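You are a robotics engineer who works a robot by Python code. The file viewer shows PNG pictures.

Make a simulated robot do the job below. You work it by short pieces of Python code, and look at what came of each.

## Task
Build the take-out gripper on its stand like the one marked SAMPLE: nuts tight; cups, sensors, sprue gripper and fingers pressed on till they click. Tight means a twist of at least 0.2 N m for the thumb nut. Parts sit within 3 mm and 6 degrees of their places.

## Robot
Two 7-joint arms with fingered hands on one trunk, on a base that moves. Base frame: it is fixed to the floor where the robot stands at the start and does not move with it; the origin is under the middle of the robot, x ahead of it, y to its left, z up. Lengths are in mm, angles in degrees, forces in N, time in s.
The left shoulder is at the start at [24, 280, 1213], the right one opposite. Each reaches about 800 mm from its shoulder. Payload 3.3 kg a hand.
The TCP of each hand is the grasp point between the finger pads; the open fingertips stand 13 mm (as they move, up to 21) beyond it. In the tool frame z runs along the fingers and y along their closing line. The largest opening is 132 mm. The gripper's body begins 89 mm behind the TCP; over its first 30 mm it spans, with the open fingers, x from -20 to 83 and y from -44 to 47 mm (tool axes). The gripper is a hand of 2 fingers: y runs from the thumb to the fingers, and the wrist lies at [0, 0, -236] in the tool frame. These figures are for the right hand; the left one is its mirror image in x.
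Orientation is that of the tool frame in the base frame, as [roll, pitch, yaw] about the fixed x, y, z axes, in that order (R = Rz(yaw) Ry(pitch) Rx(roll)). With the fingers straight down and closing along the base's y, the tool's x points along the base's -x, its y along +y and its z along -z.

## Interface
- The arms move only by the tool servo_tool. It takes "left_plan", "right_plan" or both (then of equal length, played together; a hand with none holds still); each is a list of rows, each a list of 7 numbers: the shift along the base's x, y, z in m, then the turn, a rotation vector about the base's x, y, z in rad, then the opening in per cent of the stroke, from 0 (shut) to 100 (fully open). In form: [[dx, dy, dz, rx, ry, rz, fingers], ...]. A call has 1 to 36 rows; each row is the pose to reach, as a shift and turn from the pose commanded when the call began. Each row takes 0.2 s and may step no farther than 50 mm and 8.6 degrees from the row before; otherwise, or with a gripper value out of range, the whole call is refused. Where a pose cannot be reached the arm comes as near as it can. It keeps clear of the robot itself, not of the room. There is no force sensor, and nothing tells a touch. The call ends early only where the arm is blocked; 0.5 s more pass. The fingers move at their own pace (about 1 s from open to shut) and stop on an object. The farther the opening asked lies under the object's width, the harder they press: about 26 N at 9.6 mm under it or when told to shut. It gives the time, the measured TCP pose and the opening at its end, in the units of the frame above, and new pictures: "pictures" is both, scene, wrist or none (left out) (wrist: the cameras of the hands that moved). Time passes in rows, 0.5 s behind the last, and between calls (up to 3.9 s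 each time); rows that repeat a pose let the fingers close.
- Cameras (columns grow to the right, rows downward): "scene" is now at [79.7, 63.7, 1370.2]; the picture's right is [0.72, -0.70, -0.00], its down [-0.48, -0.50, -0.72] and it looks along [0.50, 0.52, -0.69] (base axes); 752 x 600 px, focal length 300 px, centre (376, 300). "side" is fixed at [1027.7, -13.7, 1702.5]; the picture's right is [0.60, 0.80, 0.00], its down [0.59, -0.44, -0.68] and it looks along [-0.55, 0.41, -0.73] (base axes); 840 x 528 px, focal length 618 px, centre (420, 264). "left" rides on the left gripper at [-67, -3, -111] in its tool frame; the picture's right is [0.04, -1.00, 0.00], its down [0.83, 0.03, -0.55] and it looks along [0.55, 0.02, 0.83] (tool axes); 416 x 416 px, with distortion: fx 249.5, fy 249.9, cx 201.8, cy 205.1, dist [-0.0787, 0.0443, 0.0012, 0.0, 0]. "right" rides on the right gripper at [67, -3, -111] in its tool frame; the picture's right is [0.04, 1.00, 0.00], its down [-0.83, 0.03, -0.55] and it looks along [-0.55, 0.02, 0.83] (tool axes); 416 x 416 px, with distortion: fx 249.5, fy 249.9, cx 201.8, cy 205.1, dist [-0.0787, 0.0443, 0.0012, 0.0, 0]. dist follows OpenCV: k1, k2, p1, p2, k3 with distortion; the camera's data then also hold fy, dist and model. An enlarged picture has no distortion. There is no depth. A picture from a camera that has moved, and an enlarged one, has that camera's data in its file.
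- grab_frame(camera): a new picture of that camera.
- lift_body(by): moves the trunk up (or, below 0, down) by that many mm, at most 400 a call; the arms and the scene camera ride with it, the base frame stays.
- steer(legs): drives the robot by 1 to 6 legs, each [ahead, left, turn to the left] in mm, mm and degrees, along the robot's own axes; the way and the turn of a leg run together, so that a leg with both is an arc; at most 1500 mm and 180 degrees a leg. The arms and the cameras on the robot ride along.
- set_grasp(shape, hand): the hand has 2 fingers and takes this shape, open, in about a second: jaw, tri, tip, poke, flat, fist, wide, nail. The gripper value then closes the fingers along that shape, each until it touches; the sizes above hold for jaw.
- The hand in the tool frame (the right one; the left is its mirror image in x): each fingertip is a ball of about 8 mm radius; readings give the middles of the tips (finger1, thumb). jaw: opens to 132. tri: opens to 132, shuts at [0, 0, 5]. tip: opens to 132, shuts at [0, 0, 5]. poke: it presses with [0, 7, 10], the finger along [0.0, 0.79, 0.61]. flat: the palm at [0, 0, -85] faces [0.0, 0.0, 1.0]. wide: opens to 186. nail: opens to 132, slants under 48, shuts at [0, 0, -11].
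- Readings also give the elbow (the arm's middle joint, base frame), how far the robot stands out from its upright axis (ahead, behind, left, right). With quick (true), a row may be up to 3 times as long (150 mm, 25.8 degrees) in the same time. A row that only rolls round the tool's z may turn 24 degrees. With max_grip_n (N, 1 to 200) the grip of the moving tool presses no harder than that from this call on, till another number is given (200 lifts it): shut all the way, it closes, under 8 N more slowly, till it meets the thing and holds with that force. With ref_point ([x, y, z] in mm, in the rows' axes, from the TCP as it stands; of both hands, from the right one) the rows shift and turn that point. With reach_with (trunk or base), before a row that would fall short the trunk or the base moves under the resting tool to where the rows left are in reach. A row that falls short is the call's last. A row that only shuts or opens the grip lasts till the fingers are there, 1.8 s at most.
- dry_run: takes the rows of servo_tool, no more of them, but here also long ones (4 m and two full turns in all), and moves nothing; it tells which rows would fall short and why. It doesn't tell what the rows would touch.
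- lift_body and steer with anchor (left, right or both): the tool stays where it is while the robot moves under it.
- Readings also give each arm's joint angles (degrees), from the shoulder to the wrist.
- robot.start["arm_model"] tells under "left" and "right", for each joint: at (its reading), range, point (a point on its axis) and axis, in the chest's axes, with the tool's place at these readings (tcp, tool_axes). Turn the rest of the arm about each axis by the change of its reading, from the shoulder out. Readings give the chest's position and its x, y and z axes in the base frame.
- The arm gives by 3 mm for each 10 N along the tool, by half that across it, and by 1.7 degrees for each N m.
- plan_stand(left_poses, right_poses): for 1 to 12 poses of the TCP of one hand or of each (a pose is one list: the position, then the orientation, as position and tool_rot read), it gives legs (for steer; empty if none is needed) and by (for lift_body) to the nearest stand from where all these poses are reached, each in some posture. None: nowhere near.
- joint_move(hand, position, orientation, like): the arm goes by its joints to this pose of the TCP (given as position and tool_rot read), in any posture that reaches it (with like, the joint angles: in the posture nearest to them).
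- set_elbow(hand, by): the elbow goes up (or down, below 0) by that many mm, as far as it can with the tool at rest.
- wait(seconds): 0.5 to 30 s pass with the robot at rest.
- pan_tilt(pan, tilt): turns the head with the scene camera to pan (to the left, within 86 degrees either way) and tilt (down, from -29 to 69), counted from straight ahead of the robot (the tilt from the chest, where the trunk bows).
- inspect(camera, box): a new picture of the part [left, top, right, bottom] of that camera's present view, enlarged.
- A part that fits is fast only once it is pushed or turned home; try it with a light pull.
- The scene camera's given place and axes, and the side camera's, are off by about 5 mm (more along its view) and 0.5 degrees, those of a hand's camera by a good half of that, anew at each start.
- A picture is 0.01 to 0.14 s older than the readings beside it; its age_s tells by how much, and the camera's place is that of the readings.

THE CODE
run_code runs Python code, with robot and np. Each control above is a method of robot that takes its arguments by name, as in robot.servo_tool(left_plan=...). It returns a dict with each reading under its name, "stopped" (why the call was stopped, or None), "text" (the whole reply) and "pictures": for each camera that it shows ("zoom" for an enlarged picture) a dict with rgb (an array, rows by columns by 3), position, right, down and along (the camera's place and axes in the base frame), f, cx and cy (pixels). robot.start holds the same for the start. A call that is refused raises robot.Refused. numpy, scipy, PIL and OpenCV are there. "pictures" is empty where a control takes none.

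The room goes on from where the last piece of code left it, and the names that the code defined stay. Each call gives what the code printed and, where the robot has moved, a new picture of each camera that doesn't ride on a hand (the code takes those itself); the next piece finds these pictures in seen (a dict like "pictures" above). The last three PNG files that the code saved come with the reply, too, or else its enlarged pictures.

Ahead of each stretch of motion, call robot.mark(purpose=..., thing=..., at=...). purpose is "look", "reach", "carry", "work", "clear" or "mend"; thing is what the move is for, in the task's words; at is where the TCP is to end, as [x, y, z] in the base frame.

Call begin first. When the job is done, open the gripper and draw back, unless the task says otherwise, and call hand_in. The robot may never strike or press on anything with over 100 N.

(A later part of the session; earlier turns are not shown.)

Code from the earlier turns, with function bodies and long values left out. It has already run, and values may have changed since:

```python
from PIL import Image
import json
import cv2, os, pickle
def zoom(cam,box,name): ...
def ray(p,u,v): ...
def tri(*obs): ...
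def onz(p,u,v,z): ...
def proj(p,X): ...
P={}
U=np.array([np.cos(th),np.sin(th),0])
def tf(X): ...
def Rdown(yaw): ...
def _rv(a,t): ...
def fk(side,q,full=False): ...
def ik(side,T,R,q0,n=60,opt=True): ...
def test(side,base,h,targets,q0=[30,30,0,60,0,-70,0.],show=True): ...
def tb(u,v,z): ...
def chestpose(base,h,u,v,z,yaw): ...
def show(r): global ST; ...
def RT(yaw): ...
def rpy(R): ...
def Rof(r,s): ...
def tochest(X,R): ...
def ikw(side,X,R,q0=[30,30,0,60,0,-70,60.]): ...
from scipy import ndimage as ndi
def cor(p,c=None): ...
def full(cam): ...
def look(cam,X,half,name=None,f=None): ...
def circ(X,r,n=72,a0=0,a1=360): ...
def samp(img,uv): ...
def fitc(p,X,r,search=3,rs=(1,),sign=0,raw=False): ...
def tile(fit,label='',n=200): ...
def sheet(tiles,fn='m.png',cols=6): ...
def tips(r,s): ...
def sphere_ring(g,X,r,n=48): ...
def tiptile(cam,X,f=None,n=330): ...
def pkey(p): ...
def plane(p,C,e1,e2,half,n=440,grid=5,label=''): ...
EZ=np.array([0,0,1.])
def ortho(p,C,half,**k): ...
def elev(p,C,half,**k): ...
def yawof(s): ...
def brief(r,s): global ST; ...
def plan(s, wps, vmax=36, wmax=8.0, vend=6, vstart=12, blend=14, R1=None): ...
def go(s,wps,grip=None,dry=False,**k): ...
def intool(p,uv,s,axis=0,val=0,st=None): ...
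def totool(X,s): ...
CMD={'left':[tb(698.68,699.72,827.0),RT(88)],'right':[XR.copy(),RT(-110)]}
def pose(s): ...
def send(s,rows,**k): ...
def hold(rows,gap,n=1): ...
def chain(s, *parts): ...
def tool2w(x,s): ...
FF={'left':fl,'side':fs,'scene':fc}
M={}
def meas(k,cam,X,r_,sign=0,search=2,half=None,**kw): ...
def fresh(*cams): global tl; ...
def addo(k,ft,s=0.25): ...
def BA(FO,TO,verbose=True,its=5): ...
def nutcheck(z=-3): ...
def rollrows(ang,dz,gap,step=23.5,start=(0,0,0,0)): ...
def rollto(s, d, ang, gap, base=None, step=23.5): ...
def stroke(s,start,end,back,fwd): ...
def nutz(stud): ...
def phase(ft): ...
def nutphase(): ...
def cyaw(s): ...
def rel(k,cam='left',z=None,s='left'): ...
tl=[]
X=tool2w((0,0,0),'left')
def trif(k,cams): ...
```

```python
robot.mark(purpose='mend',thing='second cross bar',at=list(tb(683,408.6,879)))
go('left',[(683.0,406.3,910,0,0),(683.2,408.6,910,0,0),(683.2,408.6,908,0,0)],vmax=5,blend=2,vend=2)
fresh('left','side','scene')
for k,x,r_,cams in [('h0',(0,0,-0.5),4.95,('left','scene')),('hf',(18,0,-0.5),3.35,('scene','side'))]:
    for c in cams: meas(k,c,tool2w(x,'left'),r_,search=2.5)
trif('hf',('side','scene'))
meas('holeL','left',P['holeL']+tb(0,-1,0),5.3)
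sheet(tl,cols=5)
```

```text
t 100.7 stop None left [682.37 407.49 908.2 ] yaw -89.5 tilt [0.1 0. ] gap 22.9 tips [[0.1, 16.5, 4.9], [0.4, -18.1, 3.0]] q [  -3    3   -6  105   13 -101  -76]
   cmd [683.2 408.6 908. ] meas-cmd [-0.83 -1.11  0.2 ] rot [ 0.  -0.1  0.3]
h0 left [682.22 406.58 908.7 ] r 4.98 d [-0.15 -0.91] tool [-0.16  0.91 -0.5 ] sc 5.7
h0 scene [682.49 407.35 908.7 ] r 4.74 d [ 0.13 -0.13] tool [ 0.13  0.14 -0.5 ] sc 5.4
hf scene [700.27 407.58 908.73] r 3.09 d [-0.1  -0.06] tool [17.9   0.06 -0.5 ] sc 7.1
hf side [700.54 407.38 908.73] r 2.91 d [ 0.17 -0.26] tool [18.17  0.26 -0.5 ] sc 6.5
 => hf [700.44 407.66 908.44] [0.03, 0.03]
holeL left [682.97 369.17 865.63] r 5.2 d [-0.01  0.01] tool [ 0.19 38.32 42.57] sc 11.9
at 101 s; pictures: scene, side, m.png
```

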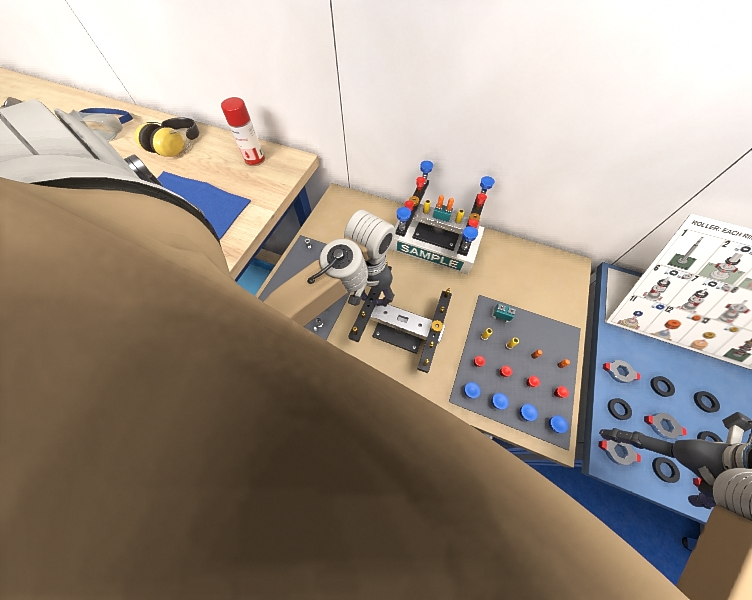

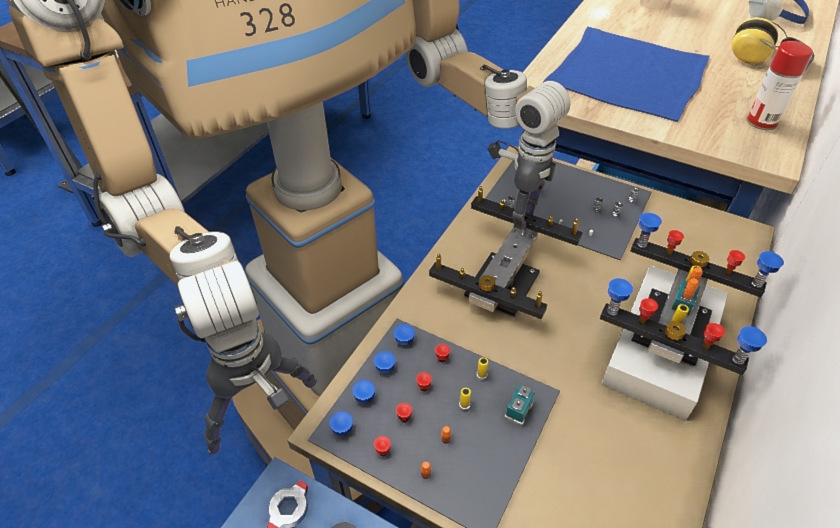

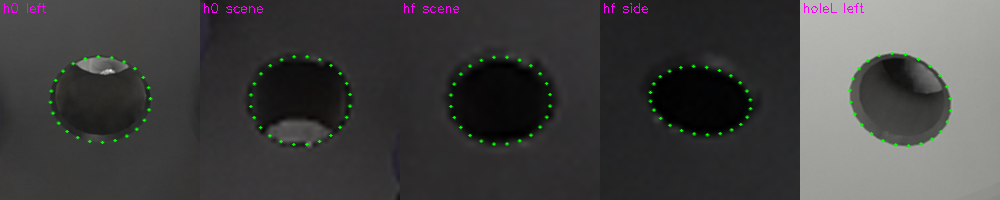

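```python
def dz(s): return ST[s+'_position'][2]-CMD[s][0][2]
robot.mark(purpose='carry',thing='second cross bar',at=list(tb(683.4,408.8,879)))
go('left',[(683.5,408.8,901,0,0)],vmax=3,vend=2)
if dz('left')<2.5:
    go('left',[(683.5,408.8,878.3,0,0)],vmax=6,vend=2)
X=tool2w((0,0,0),'left');sheet([look('left',X,35)['rgb'],cv2.resize(look('side',X,50)['rgb'],(662,416))])
```

```text
t 101.6 stop None left [683.51 409.06 901.1 ] yaw -89.5 tilt [0.1 0. ] gap 22.9 tips [[0.1, 16.5, 4.9], [0.4, -18.1, 3.0]] q [  -3    3   -6  103   13 -100  -77]
   cmd [683.5 408.8 901. ] meas-cmd [0.01 0.26 0.1 ] rot [ 0.  -0.1  0.3]
t 102.8 stop None left [683.1  408.15 879.6 ] yaw -89.6 tilt [0.1 0. ] gap 22.9 tips [[0.1, 16.5, 4.9], [0.4, -18.1, 3.0]] q [ -3   2  -4  99  12 -95 -78]
   cmd [683.5 408.8 878.3] meas-cmd [-0.4  -0.65  1.3 ] rot [ 0.  -0.1  0.2]
at 103 s; pictures: scene, side, m.png
```

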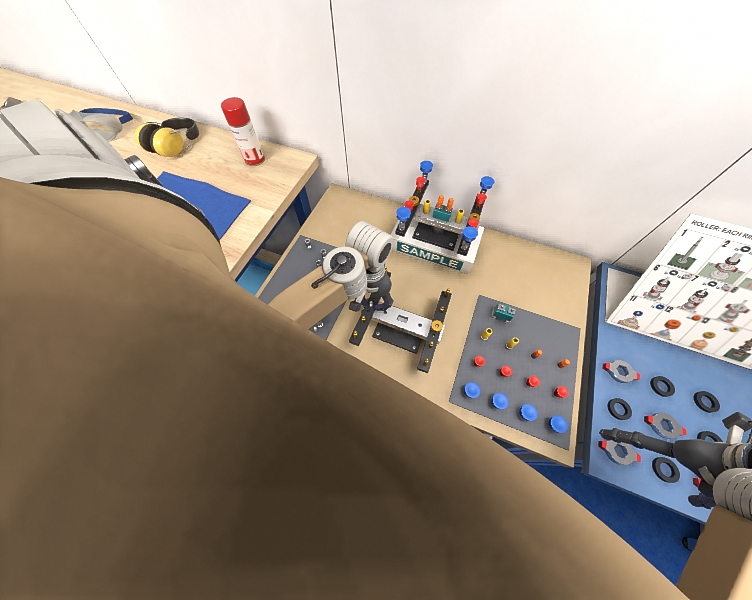

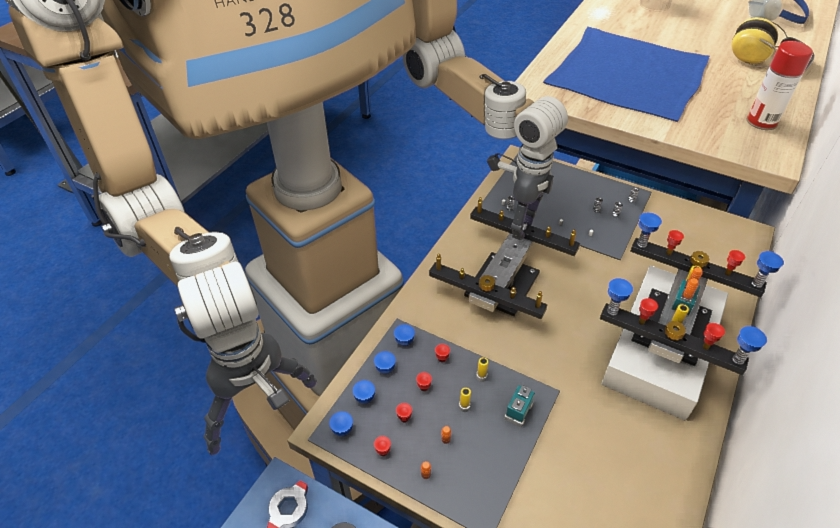

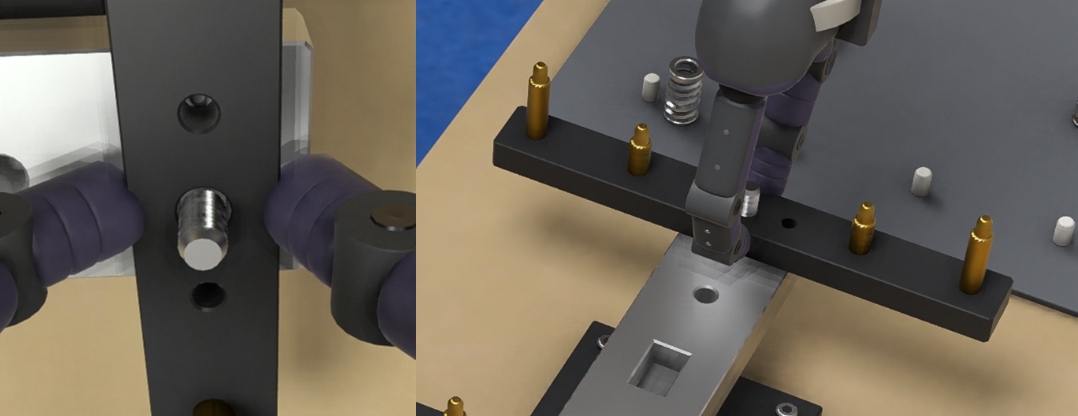

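```python
robot.mark(purpose='clear',thing='second cross bar',at=list(tb(683.5,408.8,920)))
send('left',hold([],38))
robot.mark(purpose='reach',thing='second thumb nut',at=list(tb(632,612.2,821)))
go('left',[(683.5,408.8,925,0,38),(660,500,925,45,38),(632,612.2,885,105,38),(632,612.2,855,119.8,38),(632,612.2,836,119.8,38)],blend=22)
fresh('left','side','scene')
for c in ('left','side'): meas('nut1',c,P['nut1'],4.8,search=3)
tl.append(cv2.resize(look('left',P['nut1'],40)['rgb'],(200,200)));sheet(tl)
```

```text
t 103.8 stop None left [683.19 409.09 877.7 ] yaw -89.6 tilt [0.2 0. ] gap 39.2 tips [[0.1, 26.7, 5.1], [-0.2, -27.9, 4.9]] q [ -3   2  -4  99  12 -95 -78]
   cmd [683.5 408.8 878.3] meas-cmd [-0.31  0.29 -0.6 ] rot [ 0.  -0.2  0.2]
t 108.2 stop None left [631.04 613.07 836.  ] yaw 29.6 tilt [-0. -0.] gap 39.0 tips [[0.1, 26.7, 5.1], [-0.2, -27.9, 4.9]] q [ -3  -7  39  93  47 -85 -37]
   cmd [632.  612.2 836. ] meas-cmd [-0.96  0.87  0.  ] rot [-0.   0.  -0.4]
nut1 left [633.06 612.34 822.47] r 4.81 d [1.09 0.15] tool [-1.63  1.39 13.53] sc 9.1
nut1 side [632.39 611.86 822.47] r 4.82 d [ 0.43 -0.32] tool [-1.72  0.58 13.53] sc 6.8
at 108 s; pictures: scene, side, m.png
```

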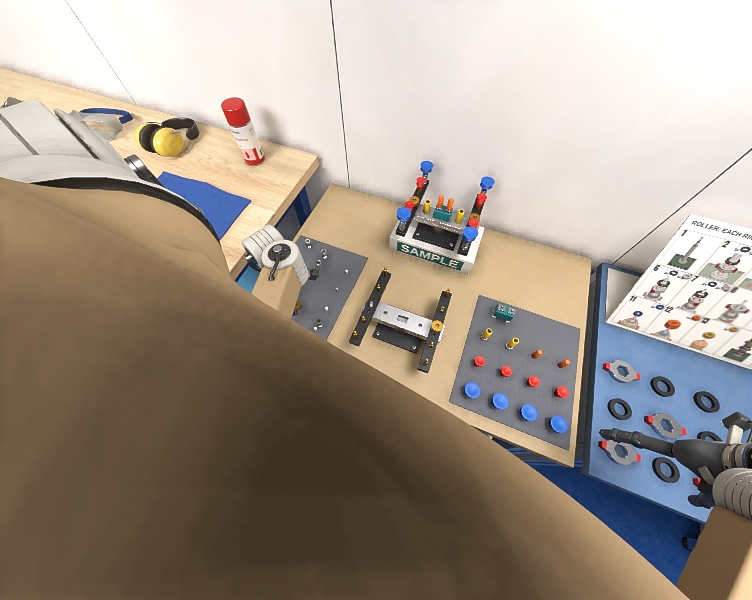

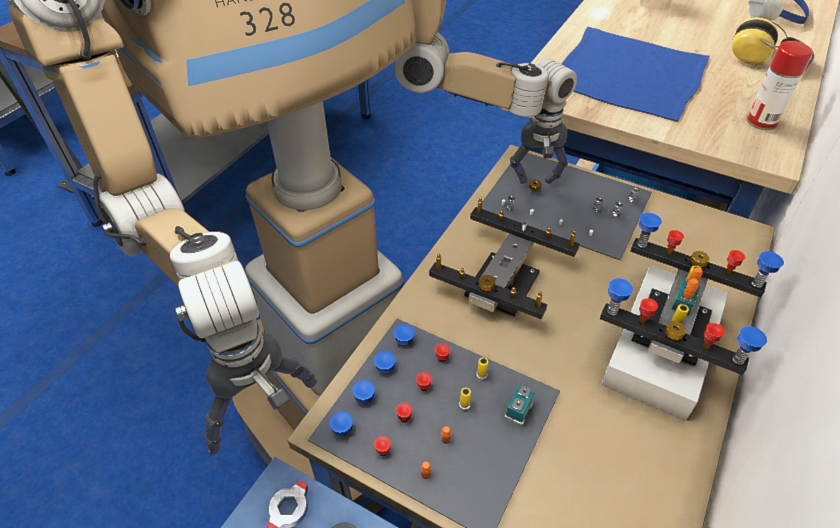

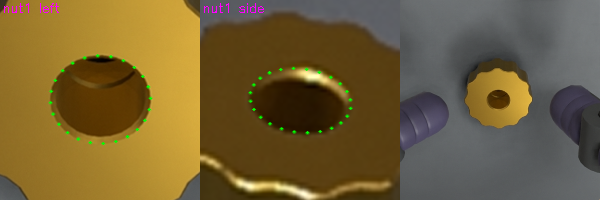

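```python
send('left',chain('left',('go',[(633.6,611.7,830,0,38),(633.6,611.7,820.9,0,38)],dict(vmax=10,blend=3)),('grip',0,1)))
robot.mark(purpose='carry',thing='second thumb nut',at=list(tb(683,408.3,900)))
go('left',[(633.6,611.7,845,0,0),(645,590,905,30,0),(675,470,932,85,0),(683,408.4,932,120,0),(683,408.4,913,120,0)],blend=18,vstart=8)
fresh('left','side','scene')
X=tool2w((0,0,-2),'left')
for c in ('left','side','scene'): meas('nutin',c,X,4.8,search=3)
trif('nutin',('side','scene'))
meas('holeL','left',P['holeL'],5.3,search=3)
for k,du in (('Lhb',18),('Lhf',-18)):
    P[k]=P['studLtop']+du*U-14*EZ
    for c in ('left','side','scene'): meas(k,c,P[k],3.3)
sheet(tl)
sheet([look('left',X,45)['rgb'],cv2.resize(look('side',X-10*EZ,30)['rgb'],(662,416))],'m2.png')
```

```text
t 110.5 stop None left [633.36 610.17 822.2 ] yaw 30.1 tilt [-0.2  0.2] gap 23.8 tips [[-0.3, 18.6, 4.1], [-0.6, -16.9, 4.3]] q [  1  -9  44  89  46 -80 -41]
   cmd [633.6 611.7 820.9] meas-cmd [-0.24 -1.53  1.3 ] rot [0.21 0.24 0.1 ]
t 114.9 stop None left [681.7  406.47 913.7 ] yaw 149.8 tilt [-0.4 -0. ] gap 24.0 tips [[-0.3, 18.6, 4.1], [0.0, -15.8, 3.1]] q [   6   15  -31  100   66 -108  136]
   cmd [683.  408.4 913. ] meas-cmd [-1.3  -1.93  0.7 ] rot [-0.02  0.36 -0.2 ]
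nutin left [678.91 405.18 915.7 ] r 4.74 d [-2.8  -1.29] tool [ 2.52  1.77 -1.98] sc 14.5
nutin side [678.88 405.58 915.7 ] r 4.85 d [-2.83 -0.9 ] tool [ 2.2   1.99 -1.98] sc 6.6
nutin scene [679.4  404.65 915.7 ] r 4.74 d [-2.31 -1.82] tool [ 2.74  1.08 -1.98] sc 10.0
 => nutin [679.09 404.55 916.55] [0.12, 0.12]
holeL left [680.72 372.26 865.63] r 5.31 d [-2.26  2.1 ] tool [ 29.89 -16.62  48.09] sc 5.0
Lhb left [699.84 408.52 878.97] r 3.29 d [-1.05  0.35] tool [-11.02 -14.84  34.61] sc 8.1
Lhb side [700.72 408.92 878.97] r 3.21 d [-0.18  0.75] tool [-11.81 -15.39  34.61] sc 5.5
Lhb scene [699.   412.55 878.97] r 3.54 d [-1.89  4.37] tool [-14.08 -12.09  34.62] sc 6.4
Lhf left [664.   409.19 878.97] r 3.0 d [-0.89  1.02] tool [ 6.43 16.47 34.84] sc 6.6
Lhf side [664.66 408.25 878.97] r 2.71 d [-0.24  0.08] tool [ 6.91 15.43 34.83] sc 5.7
Lhf scene [664.36 408.04 878.97] r 3.29 d [-0.53 -0.13] tool [ 7.24 15.59 34.84] sc 5.3
at 115 s; pictures: scene, side, m.png, m2.png
```

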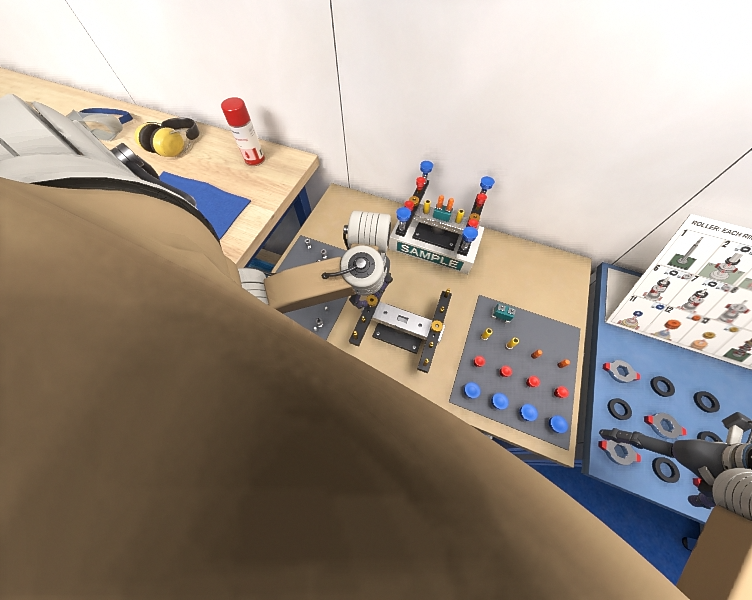

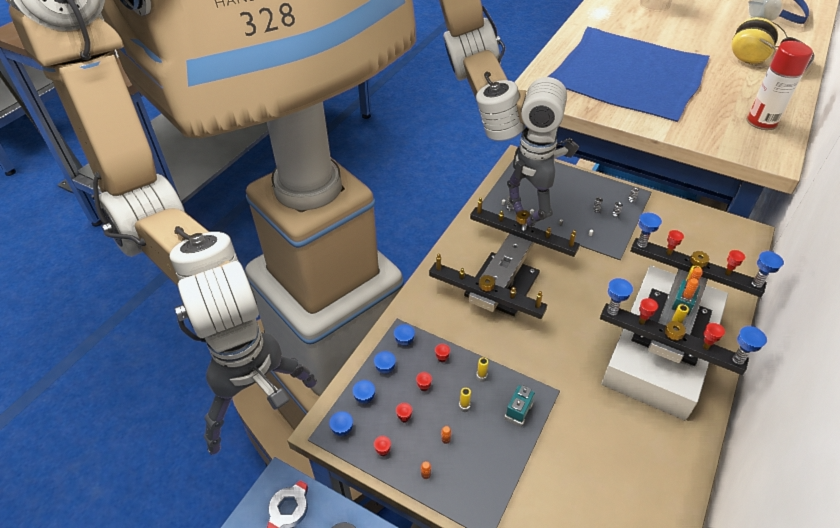

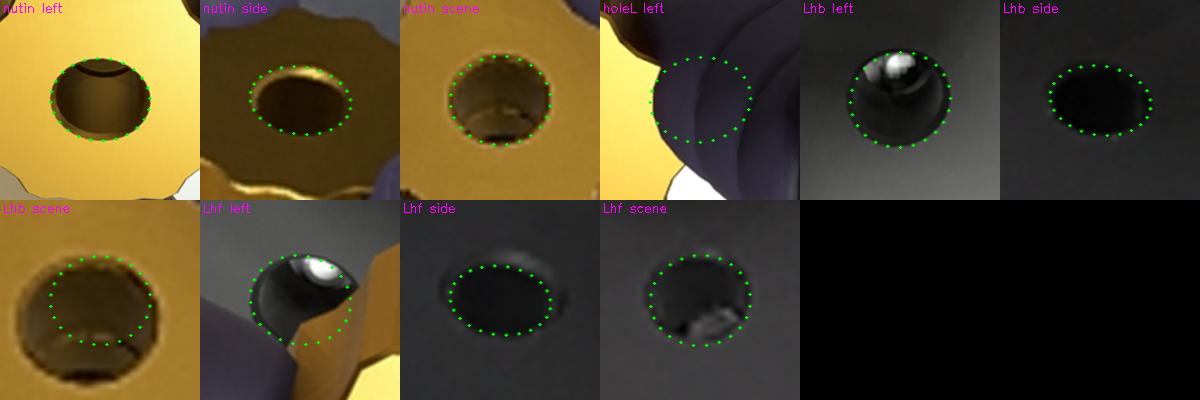

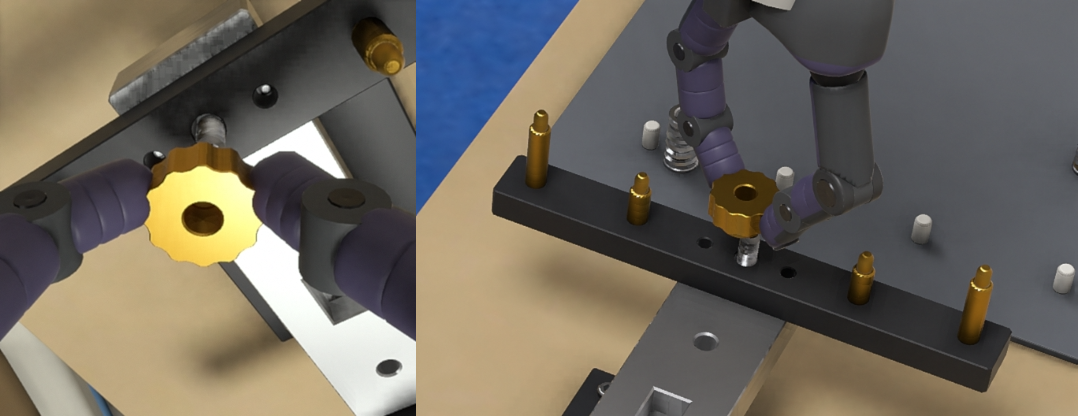

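```python
go('left',[(686.7,411.8,911,0,0),(686.7,411.8,908.3,0,0)],vmax=3,vend=2,blend=1)
fresh('left','side','scene');X=tb(683,408.1,911.8)
for c in ('left','side','scene'): meas('nutin',c,X,4.8,search=2)
Xn=trif('nutin',('side','scene'));sheet(tl)
```

```text
t 115.8 stop None left [686.85 410.41 909.1 ] yaw 149.7 tilt [-0.4 -0. ] gap 23.8 tips [[-0.3, 18.6, 4.1], [0.0, -15.8, 3.1]] q [   6   14  -29   99   66 -106  133]
   cmd [686.7 411.8 908.3] meas-cmd [ 0.15 -1.39  0.8 ] rot [-0.02  0.36 -0.3 ]
nutin left [683.49 409.2  911.8 ] r 4.75 d [0.49 1.1 ] tool [ 2.75  2.3  -2.68] sc 14.4
nutin side [683.68 408.69 911.8 ] r 4.83 d [0.68 0.59] tool [ 3.1   1.88 -2.68] sc 6.4
nutin scene [683.8  407.98 911.8 ] r 4.77 d [ 0.8  -0.12] tool [ 3.65  1.43 -2.68] sc 9.4
 => nutin [683.73 408.01 912.25] [0.18, 0.18]
at 116 s; pictures: scene, side, m.png
```

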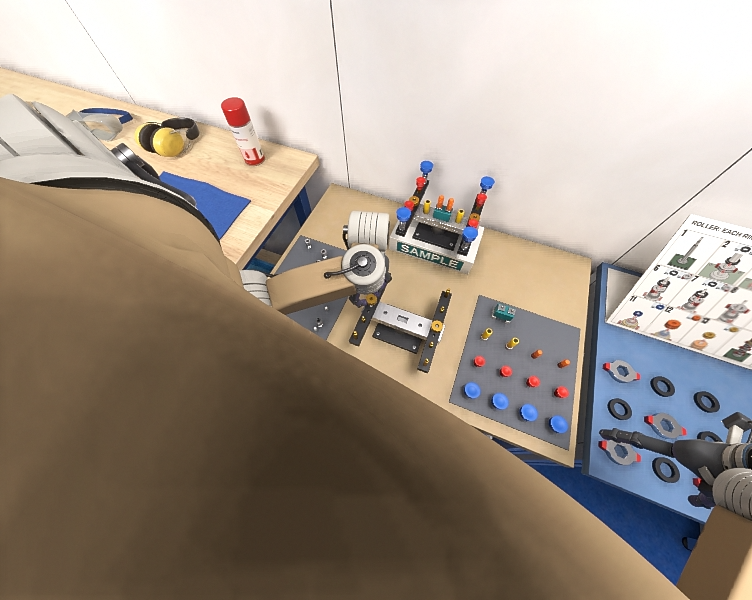

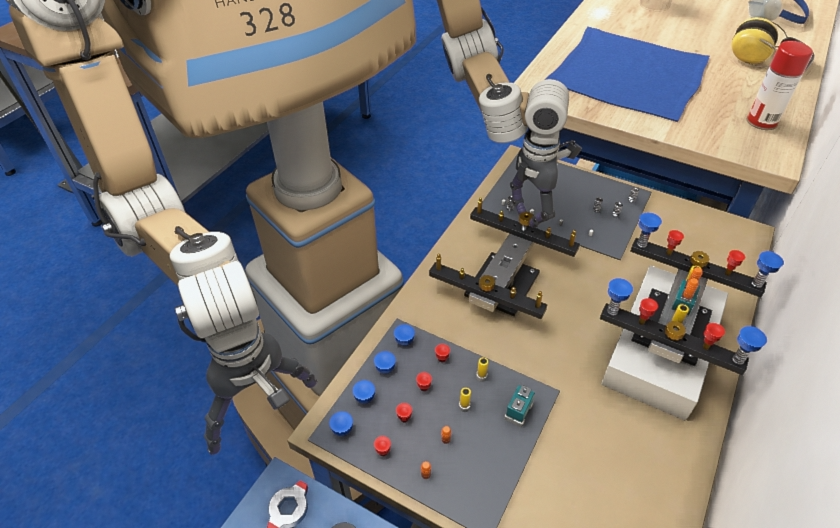

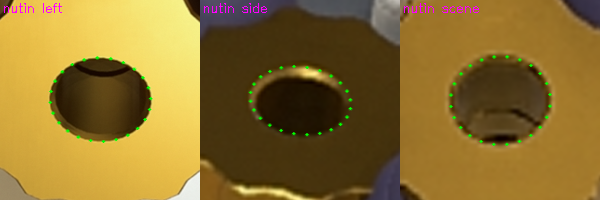

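```python
go('left',[(686.1,411.8,896.3,0,0)],vmax=4,vend=2)
robot.mark(purpose='work',thing='second thumb nut',at=list(tb(683,408.2,893)))
fresh('left','side','scene');X=tb(683,408.1,901.3)
for c in ('left','side','scene'): meas('nutin',c,X,4.8,search=2)
Xn=trif('nutin',('side','scene'));sheet(tl)
```

```text
t 116.9 stop None left [686.18 411.59 898.5 ] yaw 149.7 tilt [-0.2  0.1] gap 23.8 tips [[-0.3, 18.6, 4.1], [-0.1, -16.9, 3.8]] q [   5   11  -26   96   66 -104  130]
   cmd [686.1 411.8 896.3] meas-cmd [ 0.08 -0.21  2.2 ] rot [ 0.1   0.17 -0.3 ]
nutin left [683.74 407.54 901.3 ] r 4.83 d [ 0.74 -0.56] tool [ 4.73  0.06 -2.8 ] sc 14.1
nutin side [682.79 408.11 901.3 ] r 4.84 d [-0.21  0.01] tool [ 4.71  1.18 -2.8 ] sc 5.9
nutin scene [682.61 407.68 901.3 ] r 4.7 d [-0.39 -0.42] tool [ 5.17  1.12 -2.8 ] sc 9.1
 => nutin [682.72 407.79 901.41] [0.19, 0.19]
at 117 s; pictures: scene, side, m.png
```

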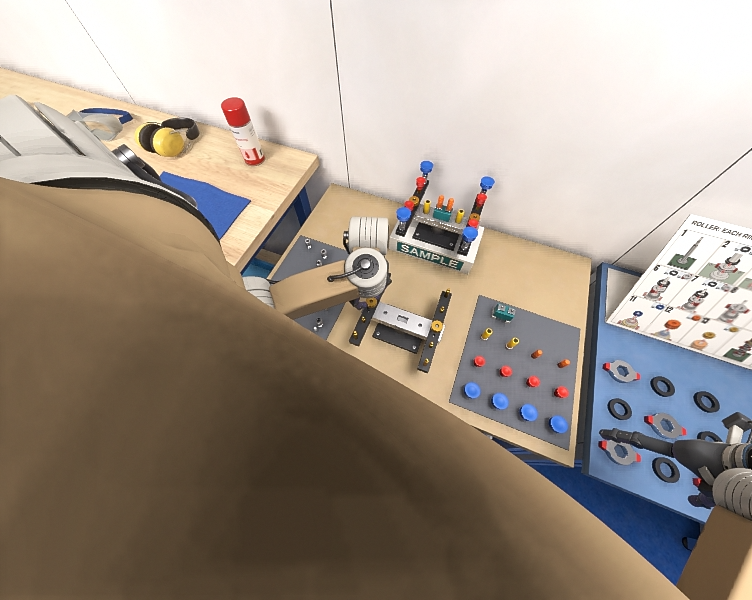

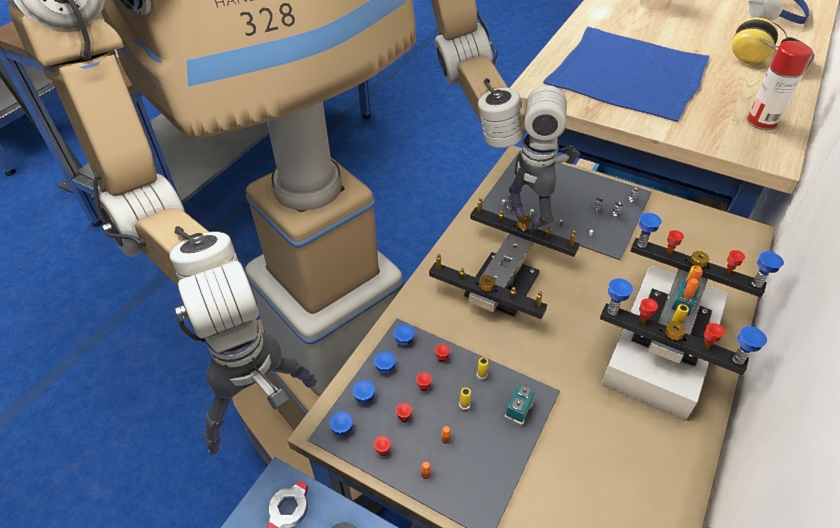

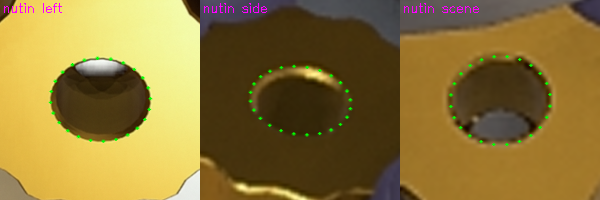

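```python
send('left',chain('left',('grip',36,1),('go',[(683.2,407.9,898.6,0,36)],dict(vmax=5)) ))
fresh('left');meas('nut','left',tb(683,408.1,901.3),4.8,search=3);sheet(tl)
```

```text
t 118.5 stop None left [682.7  407.99 898.3 ] yaw 149.7 tilt [-0.2  0.1] gap 35.8 tips [[-0.1, 26.5, 5.5], [0.1, -26.8, 5.8]] q [   5   12  -28   97   66 -104  132]
   cmd [683.2 407.9 898.6] meas-cmd [-0.5   0.09 -0.3 ] rot [ 0.1   0.17 -0.3 ]
nut left [682.11 407.19 901.3 ] r 4.8 d [-0.89 -0.91] tool [ 0.99  0.12 -3.  ] sc 14.4
at 119 s; pictures: scene, side, m.png
```

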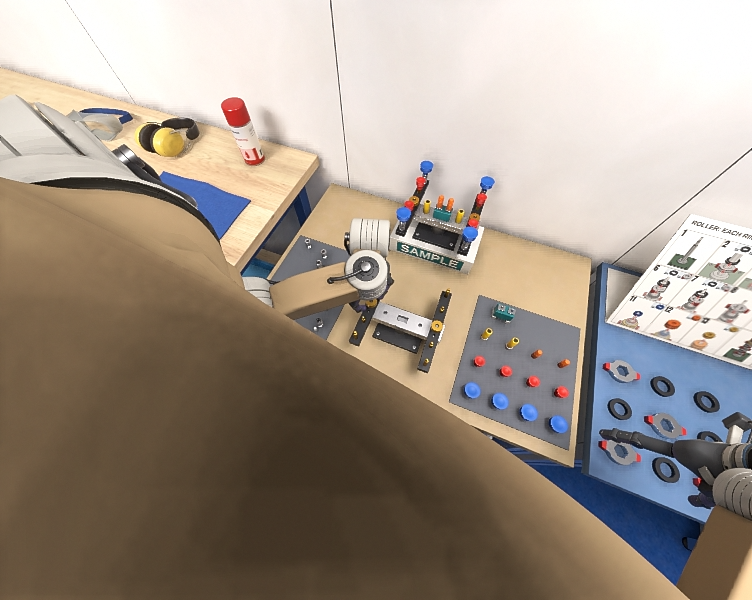

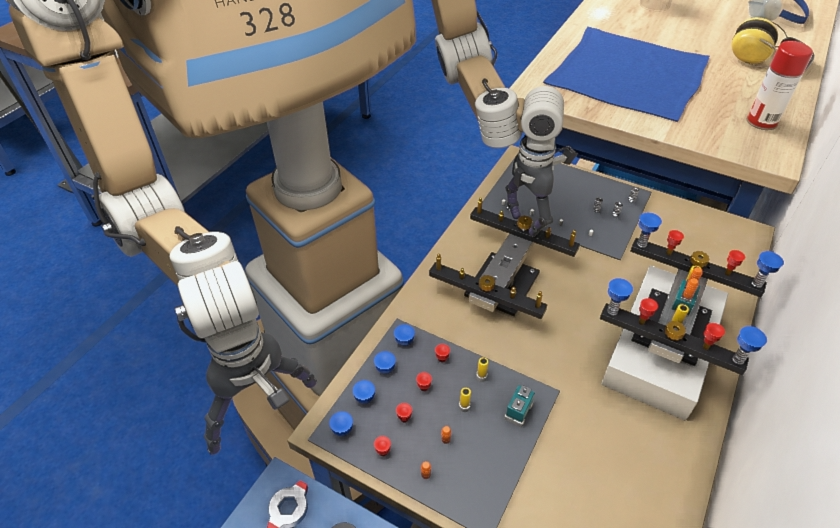

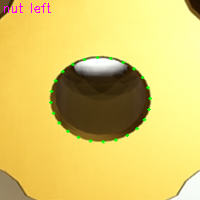

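```python
rows=chain('left',('go',[(682.8,407.4,898.6,0,33)]),('grip',0,1))
b=rows[-1].copy();b[2]-=0.0015;rows.append(b);rows+=rollto('left',(0.3,-0.5,-1.2),-330,0,b)
send('left',rows,max_grip_n=14);z=nutz(P['studLtop'])
```

```text
t 122.8 stop None left [683.11 407.92 896.  ] yaw 179.4 tilt [0.2 0.1] gap 23.7 tips [[0.5, 18.6, 5.4], [0.0, -18.7, 3.5]] q [   2  -10   23   98  -59 -102 -125]
   cmd [683.1 406.9 895.9] meas-cmd [0.01 1.02 0.1 ] rot [ 0.1 -0.2 -0.6]
nut side [682.32 409.96 898.4 ] r 4.87 d [-0.58  1.79] tool [-2.04  0.81 -2.4 ] sc 6.0
nut top z 900.13, over the stud top 7.15
nut left [682.58 407.21 900.13] r 4.8 d [-0.31 -0.96] tool [ 0.71  0.51 -4.13] sc 14.6
at 123 s; pictures: scene, side, m.png
```

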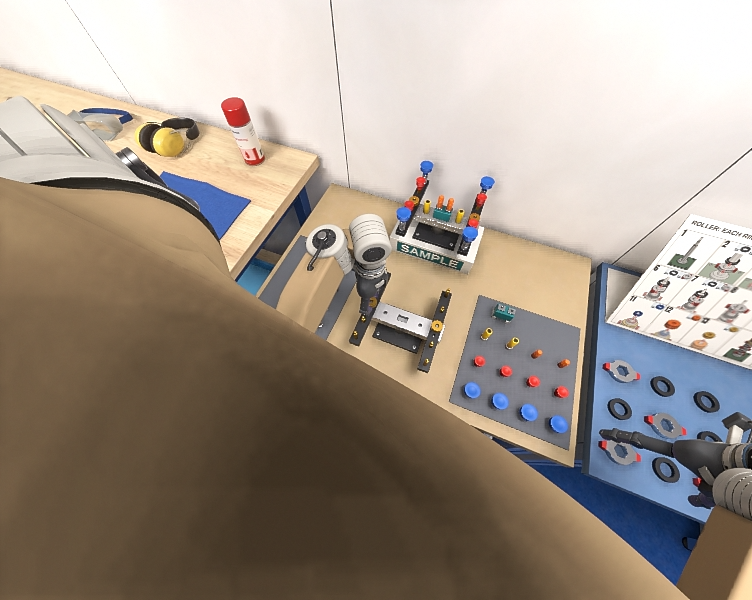

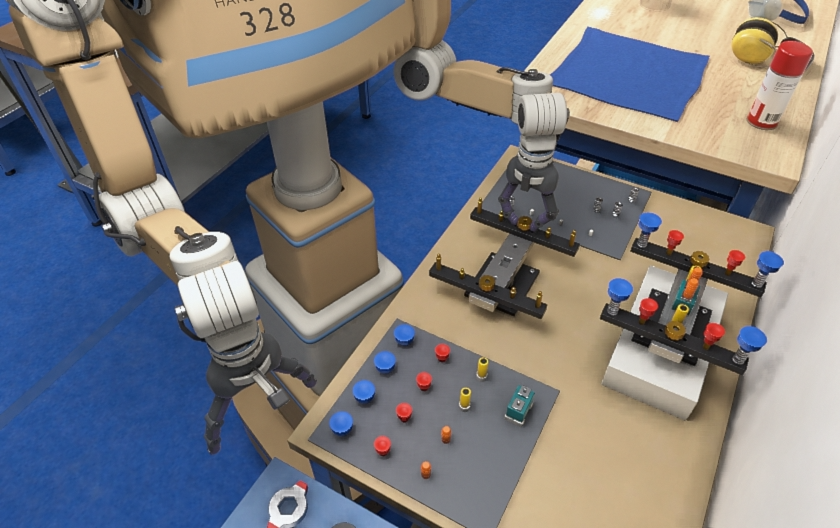

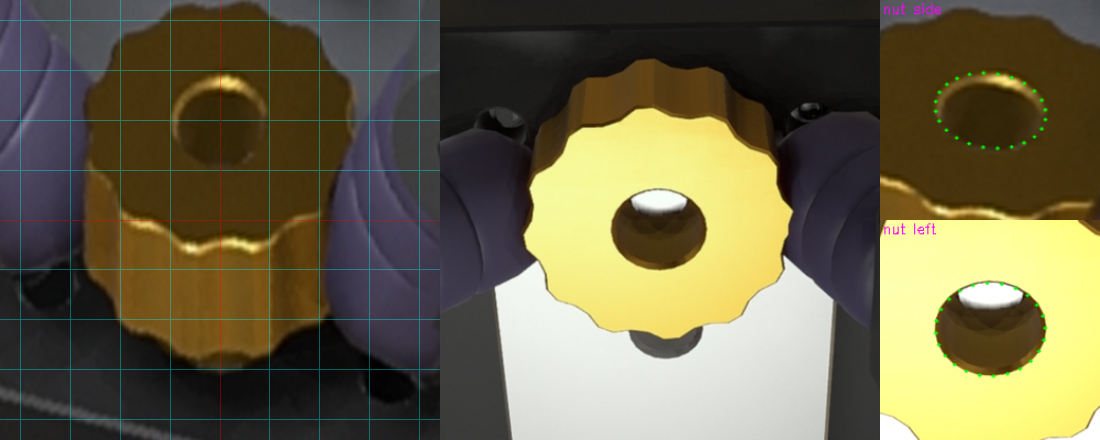

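```python
for i in range(3):
    zt=z-2.5
    stroke('left',(682.8,407.5,zt),(683.1,406.7,zt-1.3),330,330);z=nutz(P['studLtop'])
    if ST['stopped'] or abs(totool(M['nut','left']['X'],'left')[0])>4: break
```

```text
t 131.0 stop None left [683.49 407.54 896.  ] yaw -179.9 tilt [-0.   0.1] gap 23.2 tips [[-0.3, 17.7, 4.9], [0.0, -18.7, 3.5]] q [   3  -10   23   98  -58 -102 -125]
   cmd [683.1  406.7  896.33] meas-cmd [ 0.39  0.84 -0.33] rot [0.1 0.  0.1]
nut side [682.77 408.32 898.83] r 4.87 d [-0.13  0.15] tool [-0.8   0.72 -2.82] sc 5.9
nut top z 898.99, over the stud top 6.02
nut left [682.72 406.21 898.99] r 4.92 d [-0.18 -1.96] tool [ 1.32  0.77 -3.  ] sc 14.5
t 139.7 stop None left [682.87 407.37 896.  ] yaw 179.8 tilt [-0.1  0.1] gap 24.4 tips [[0.2, 18.9, 4.1], [0.3, -19.6, 4.0]] q [   3  -10   23   98  -59 -102 -125]
   cmd [683.1  406.7  895.19] meas-cmd [-0.23  0.67  0.81] rot [ 0.1  0.1 -0.2]
nut side [682.79 408.37 897.69] r 4.85 d [-0.1   0.19] tool [-0.99  0.08 -1.69] sc 6.1
nut top z 897.89, over the stud top 4.92
nut left [683.88 407.37 897.89] r 4.78 d [ 0.98 -0.8 ] tool [-0.   -1.01 -1.89] sc 14.4
t 148.4 stop None left [681.86 406.84 892.9 ] yaw 179.8 tilt [-0.  -0.1] gap 21.6 tips [[0.5, 17.8, 4.3], [-0.3, -19.6, 5.1]] q [   3  -10   23   97  -60 -101 -124]
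   cmd [683.1  406.7  894.09] meas-cmd [-1.24  0.14 -1.19] rot [-0.1  0.  -0.2]
nut side [682.84 408.24 896.59] r 4.91 d [-0.06  0.07] tool [-1.4  -0.98 -3.69] sc 6.2
nut top z 896.67, over the stud top 3.69
nut left [684.05 408.   896.67] r 4.88 d [ 1.16 -0.18] tool [-1.16 -2.19 -3.77] sc 14.7
at 148 s; pictures: scene, side, m.png
```

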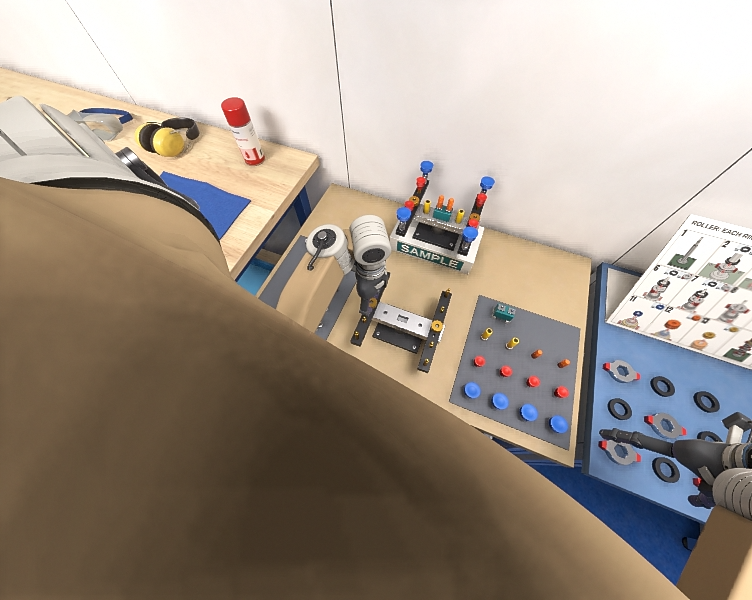

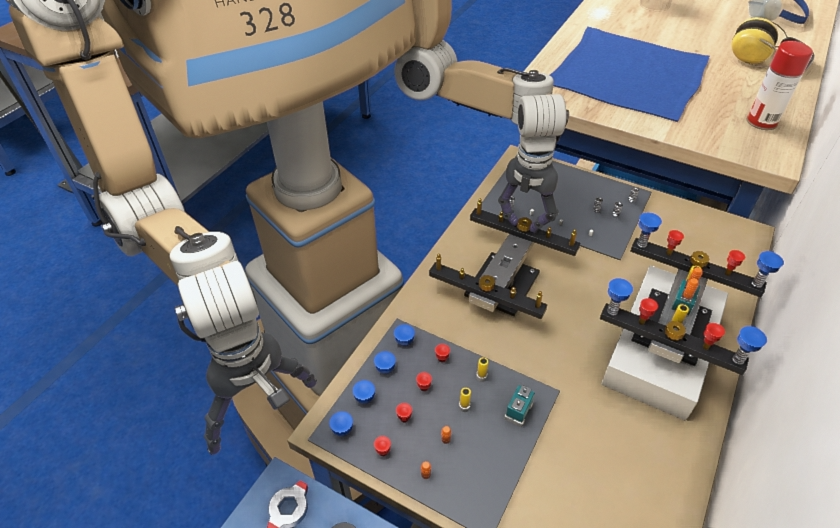

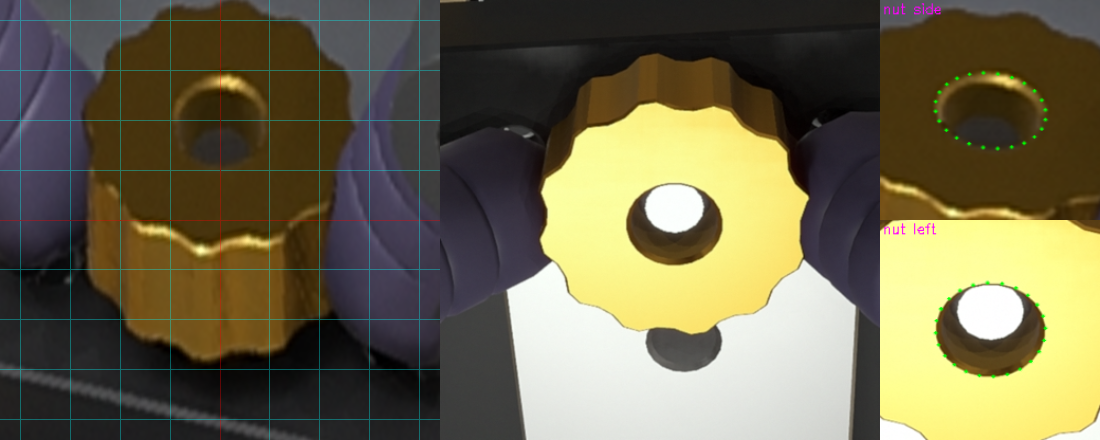

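```python
stroke('left',(682.9,407.7,894.3),(683.3,407.6,893.5),300,205)
fresh('left','side','scene');X=P['studLtop']+3*EZ
for c in ('left','scene'): meas('nut',c,X,4.8,search=4)
nutphase();sheet(tl+[cv2.resize(look('left',X,22)['rgb'],(200,200))])
```

```text
t 155.5 stop None left [681.53 408.3  893.7 ] yaw -85.3 tilt [-0.3  0.3] gap 22.2 tips [[-0.5, 18.3, 4.9], [-0.4, -19.0, 4.5]] q [ -2  -4   9 101 -24 -99 -51]
   cmd [683.3 407.6 893.5] meas-cmd [-1.77  0.7   0.2 ] rot [ 0.27  0.32 -0.3 ]
nut left [683.82 406.9  895.97] r 4.88 d [ 0.92 -1.27] tool [ 2.15  1.57 -2.29] sc 8.3
nut scene [682.58 407.75 895.97] r 4.71 d [-0.32 -0.42] tool [ 0.99  0.62 -2.28] sc 9.1
flute phase (table frame) 28.4 amp 26.7, rel. to hand 23.7
at 155 s; pictures: scene, side, m.png
```

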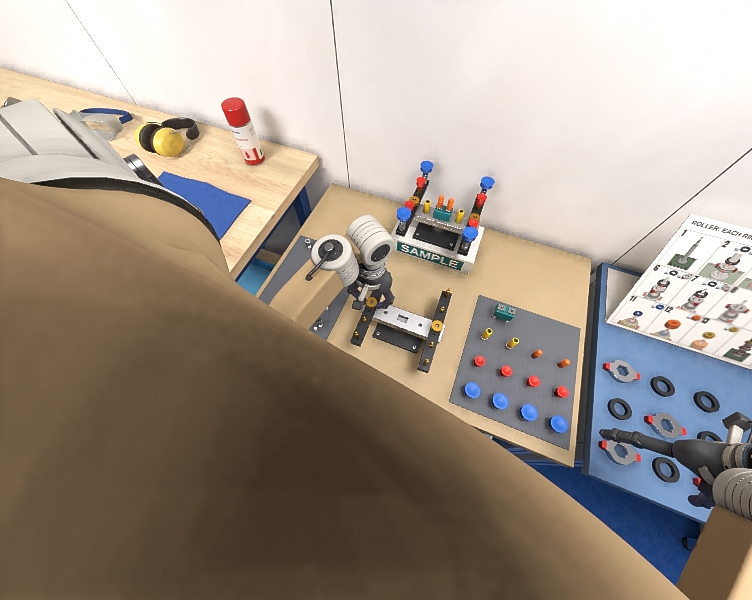

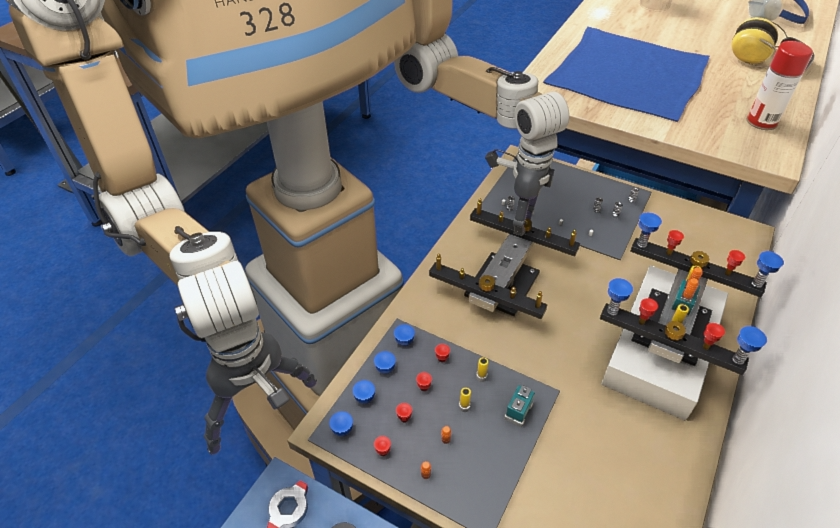

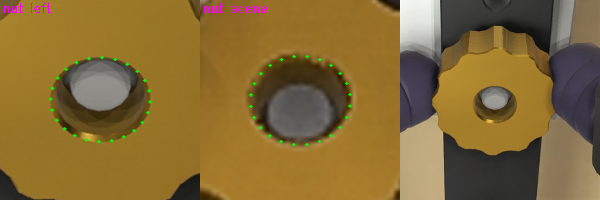

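```python
def twist(ang,d=(0,0,0),**k):
    rows=rollto('left',d,-ang,0,step=4.7);send('left',rows,**k)
    fresh('left','scene');X=P['studLtop']+3*EZ
    for c in ('left','scene'): meas('nut',c,X,4.8,search=4)
    nutphase();sheet(tl+[cv2.resize(look('left',X,22)['rgb'],(200,200))])
send('left',[np.r_[tb(1.0,0,0)/1000,0,0,0,0]]*2,max_grip_n=200)
twist(14)
```

```text
t 155.9 stop None left [681.44 408.34 893.6 ] yaw -85.2 tilt [-0.4  0.3] gap 21.7 tips [[-0.2, 18.4, 5.5], [0.0, -18.7, 3.9]] q [ -2  -4   9 101 -24 -99 -51]
   cmd [684.3 407.6 893.5] meas-cmd [-2.86  0.74  0.1 ] rot [ 0.26  0.42 -0.2 ]
t 156.9 stop None left [681.78 408.63 893.3 ] yaw -99.2 tilt [-0.2  0.1] gap 22.1 tips [[0.0, 17.7, 4.0], [0.2, -17.6, 4.4]] q [ -2  -5  11 100 -29 -99 -62]
   cmd [684.3 407.6 893.5] meas-cmd [-2.52  1.03 -0.2 ] rot [ 0.13  0.18 -0.2 ]
nut left [684.66 406.53 895.97] r 4.8 d [ 1.76 -1.64] tool [ 3.16  1.6  -2.69] sc 8.5
nut scene [683.33 407.67 895.97] r 4.74 d [ 0.43 -0.51] tool [ 1.67  0.7  -2.68] sc 8.8
flute phase (table frame) 26.8 amp 10.3, rel. to hand 6.0
at 157 s; pictures: scene, side, m.png
```

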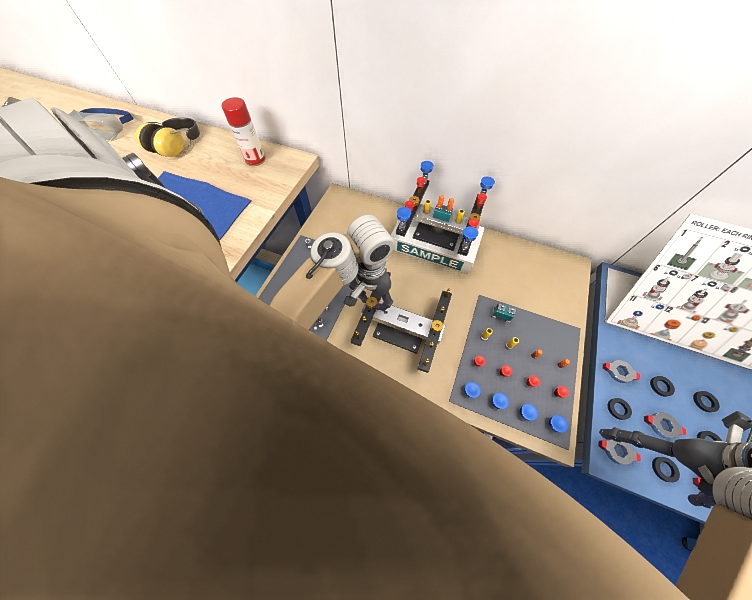

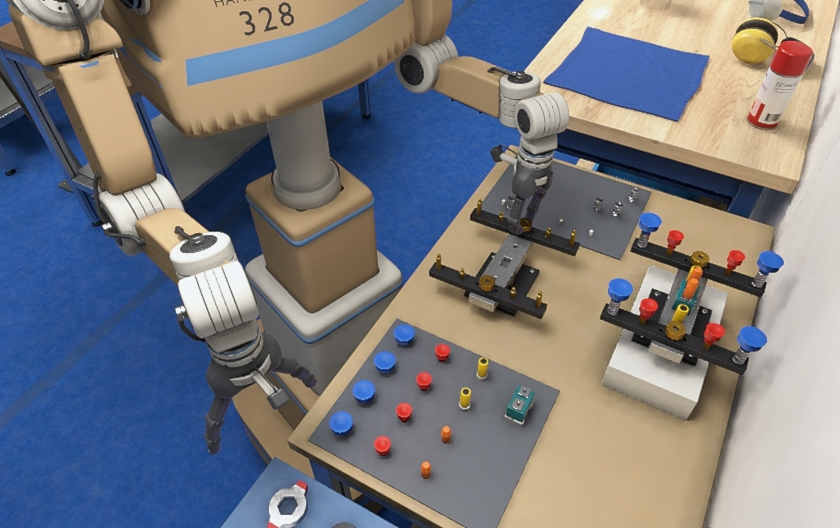

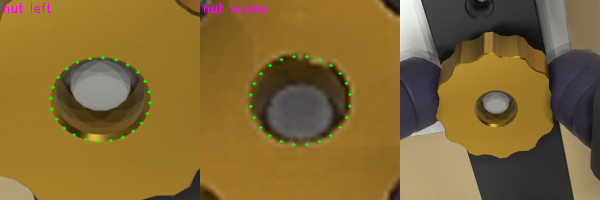

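```python
fs_=sorted(os.listdir('pics'));print(fs_[-30:])
```

```text
['461_zoom.json', '461_zoom.png', '462_left.json', '462_left.png', '463_zoom.json', '463_zoom.png', '464_scene.json', '464_scene.png', '464_side.json', '464_side.png', '467_left.json', '467_left.png', '468_scene.json', '468_scene.png', '469_zoom.json', '469_zoom.png', '470_zoom.json', '470_zoom.png', '471_left.json', '471_left.png', '472_zoom.json', '472_zoom.png', '473_left.json', '473_left.png', '474_zoom.json', '474_zoom.png', '475_scene.json', '475_scene.png', '475_side.json', '475_side.png']
at 157 s; pictures: none, as the robot has not moved
```

```python
def loadp(n,cam):
    d=json.load(open('pics/%s.json'%n));p={k:(np.array(v) if isinstance(v,list) else v) for k,v in d.items()};p['rgb']=np.array(Image.open('pics/%s.png'%n).convert('RGB'));p['cam']=cam;return p
a=loadp('463_zoom','left');b=loadp('474_zoom','left');print([k for k in a])
def phase2(p,X):
    g=cor(p);im=p['rgb'].astype(float);img=ndi.gaussian_filter((im[...,0]-im[...,2])[...,None],(1,1,0));rs=np.arange(12.3,15,.05)
    v=np.array([samp(img,proj(g,circ(X,r,360)))[:,0] for r in rs]);gr=-np.gradient(v,axis=0);rad=rs[gr.argmax(0)];w=np.clip(gr.max(0),0,None)**2
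    a=np.radians(np.arange(360));A=np.column_stack([np.ones(360),np.cos(a),np.sin(a),np.cos(12*a),np.sin(12*a)]);c=np.linalg.lstsq(A*np.sqrt(w)[:,None],rad*np.sqrt(w),rcond=None)[0]
    return round((np.degrees(np.arctan2(c[4],c[3]))/12)%30,1),round(np.hypot(c[3],c[4]),2)
Xa=tb(683.82,406.9,895.97);Xb=tb(684.66,406.53,895.97)
print(phase2(a,Xa),phase2(b,Xb))
sheet([ortho(a,Xa,18),ortho(b,Xb,18)])
```

```text
['position', 'right', 'down', 'along', 'f', 'cx', 'cy', 'age_s', 'rgb', 'cam']
(np.float64(28.2), np.float64(0.47)) (np.float64(25.0), np.float64(0.43))
at 157 s; pictures: m.png
```

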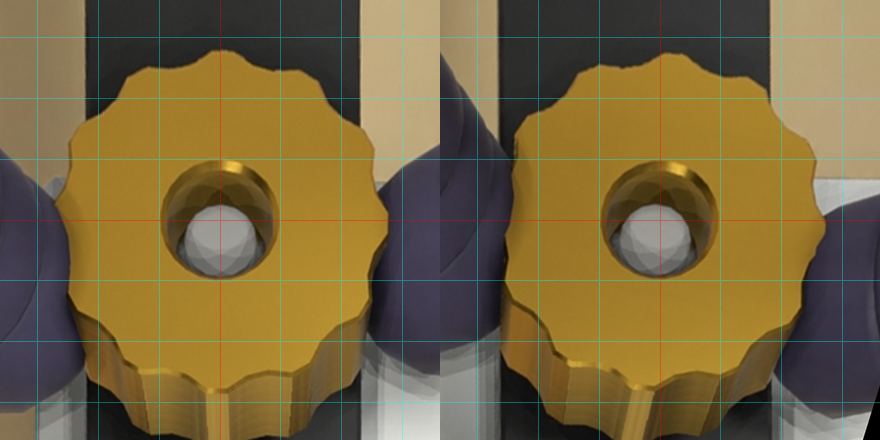

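```python
rows=hold([],34);rows+=rollto('left',(0.3,-0.6,0.5),22,34,rows[-1]);rows=hold(rows,0)
rows+=rollto('left',(0,0,0),-13,0,rows[-1],step=4.4)
send('left',rows)
fresh('left');X=P['studLtop']+3*EZ;ft=meas('nut','left',X,4.8,search=4);p=look('left',ft['X'],22);print(phase2(p,ft['X']));sheet([ortho(p,ft['X'],18)])
```

```text
t 160.1 stop None left [684.5  406.86 893.6 ] yaw -89.7 tilt [-0.2  0.2] gap 21.0 tips [[0.3, 17.3, 4.5], [-0.4, -20.0, 3.9]] q [ -2  -4   9 101 -25 -99 -55]
   cmd [684.6 407.  894. ] meas-cmd [-0.1  -0.14 -0.4 ] rot [0.2 0.2 0.3]
nut left [685.41 406.97 895.97] r 4.87 d [ 2.52 -1.2 ] tool [ 0.91 -0.11 -2.38] sc 9.1
(np.float64(23.8), np.float64(0.54))
at 160 s; pictures: scene, side, m.png
```

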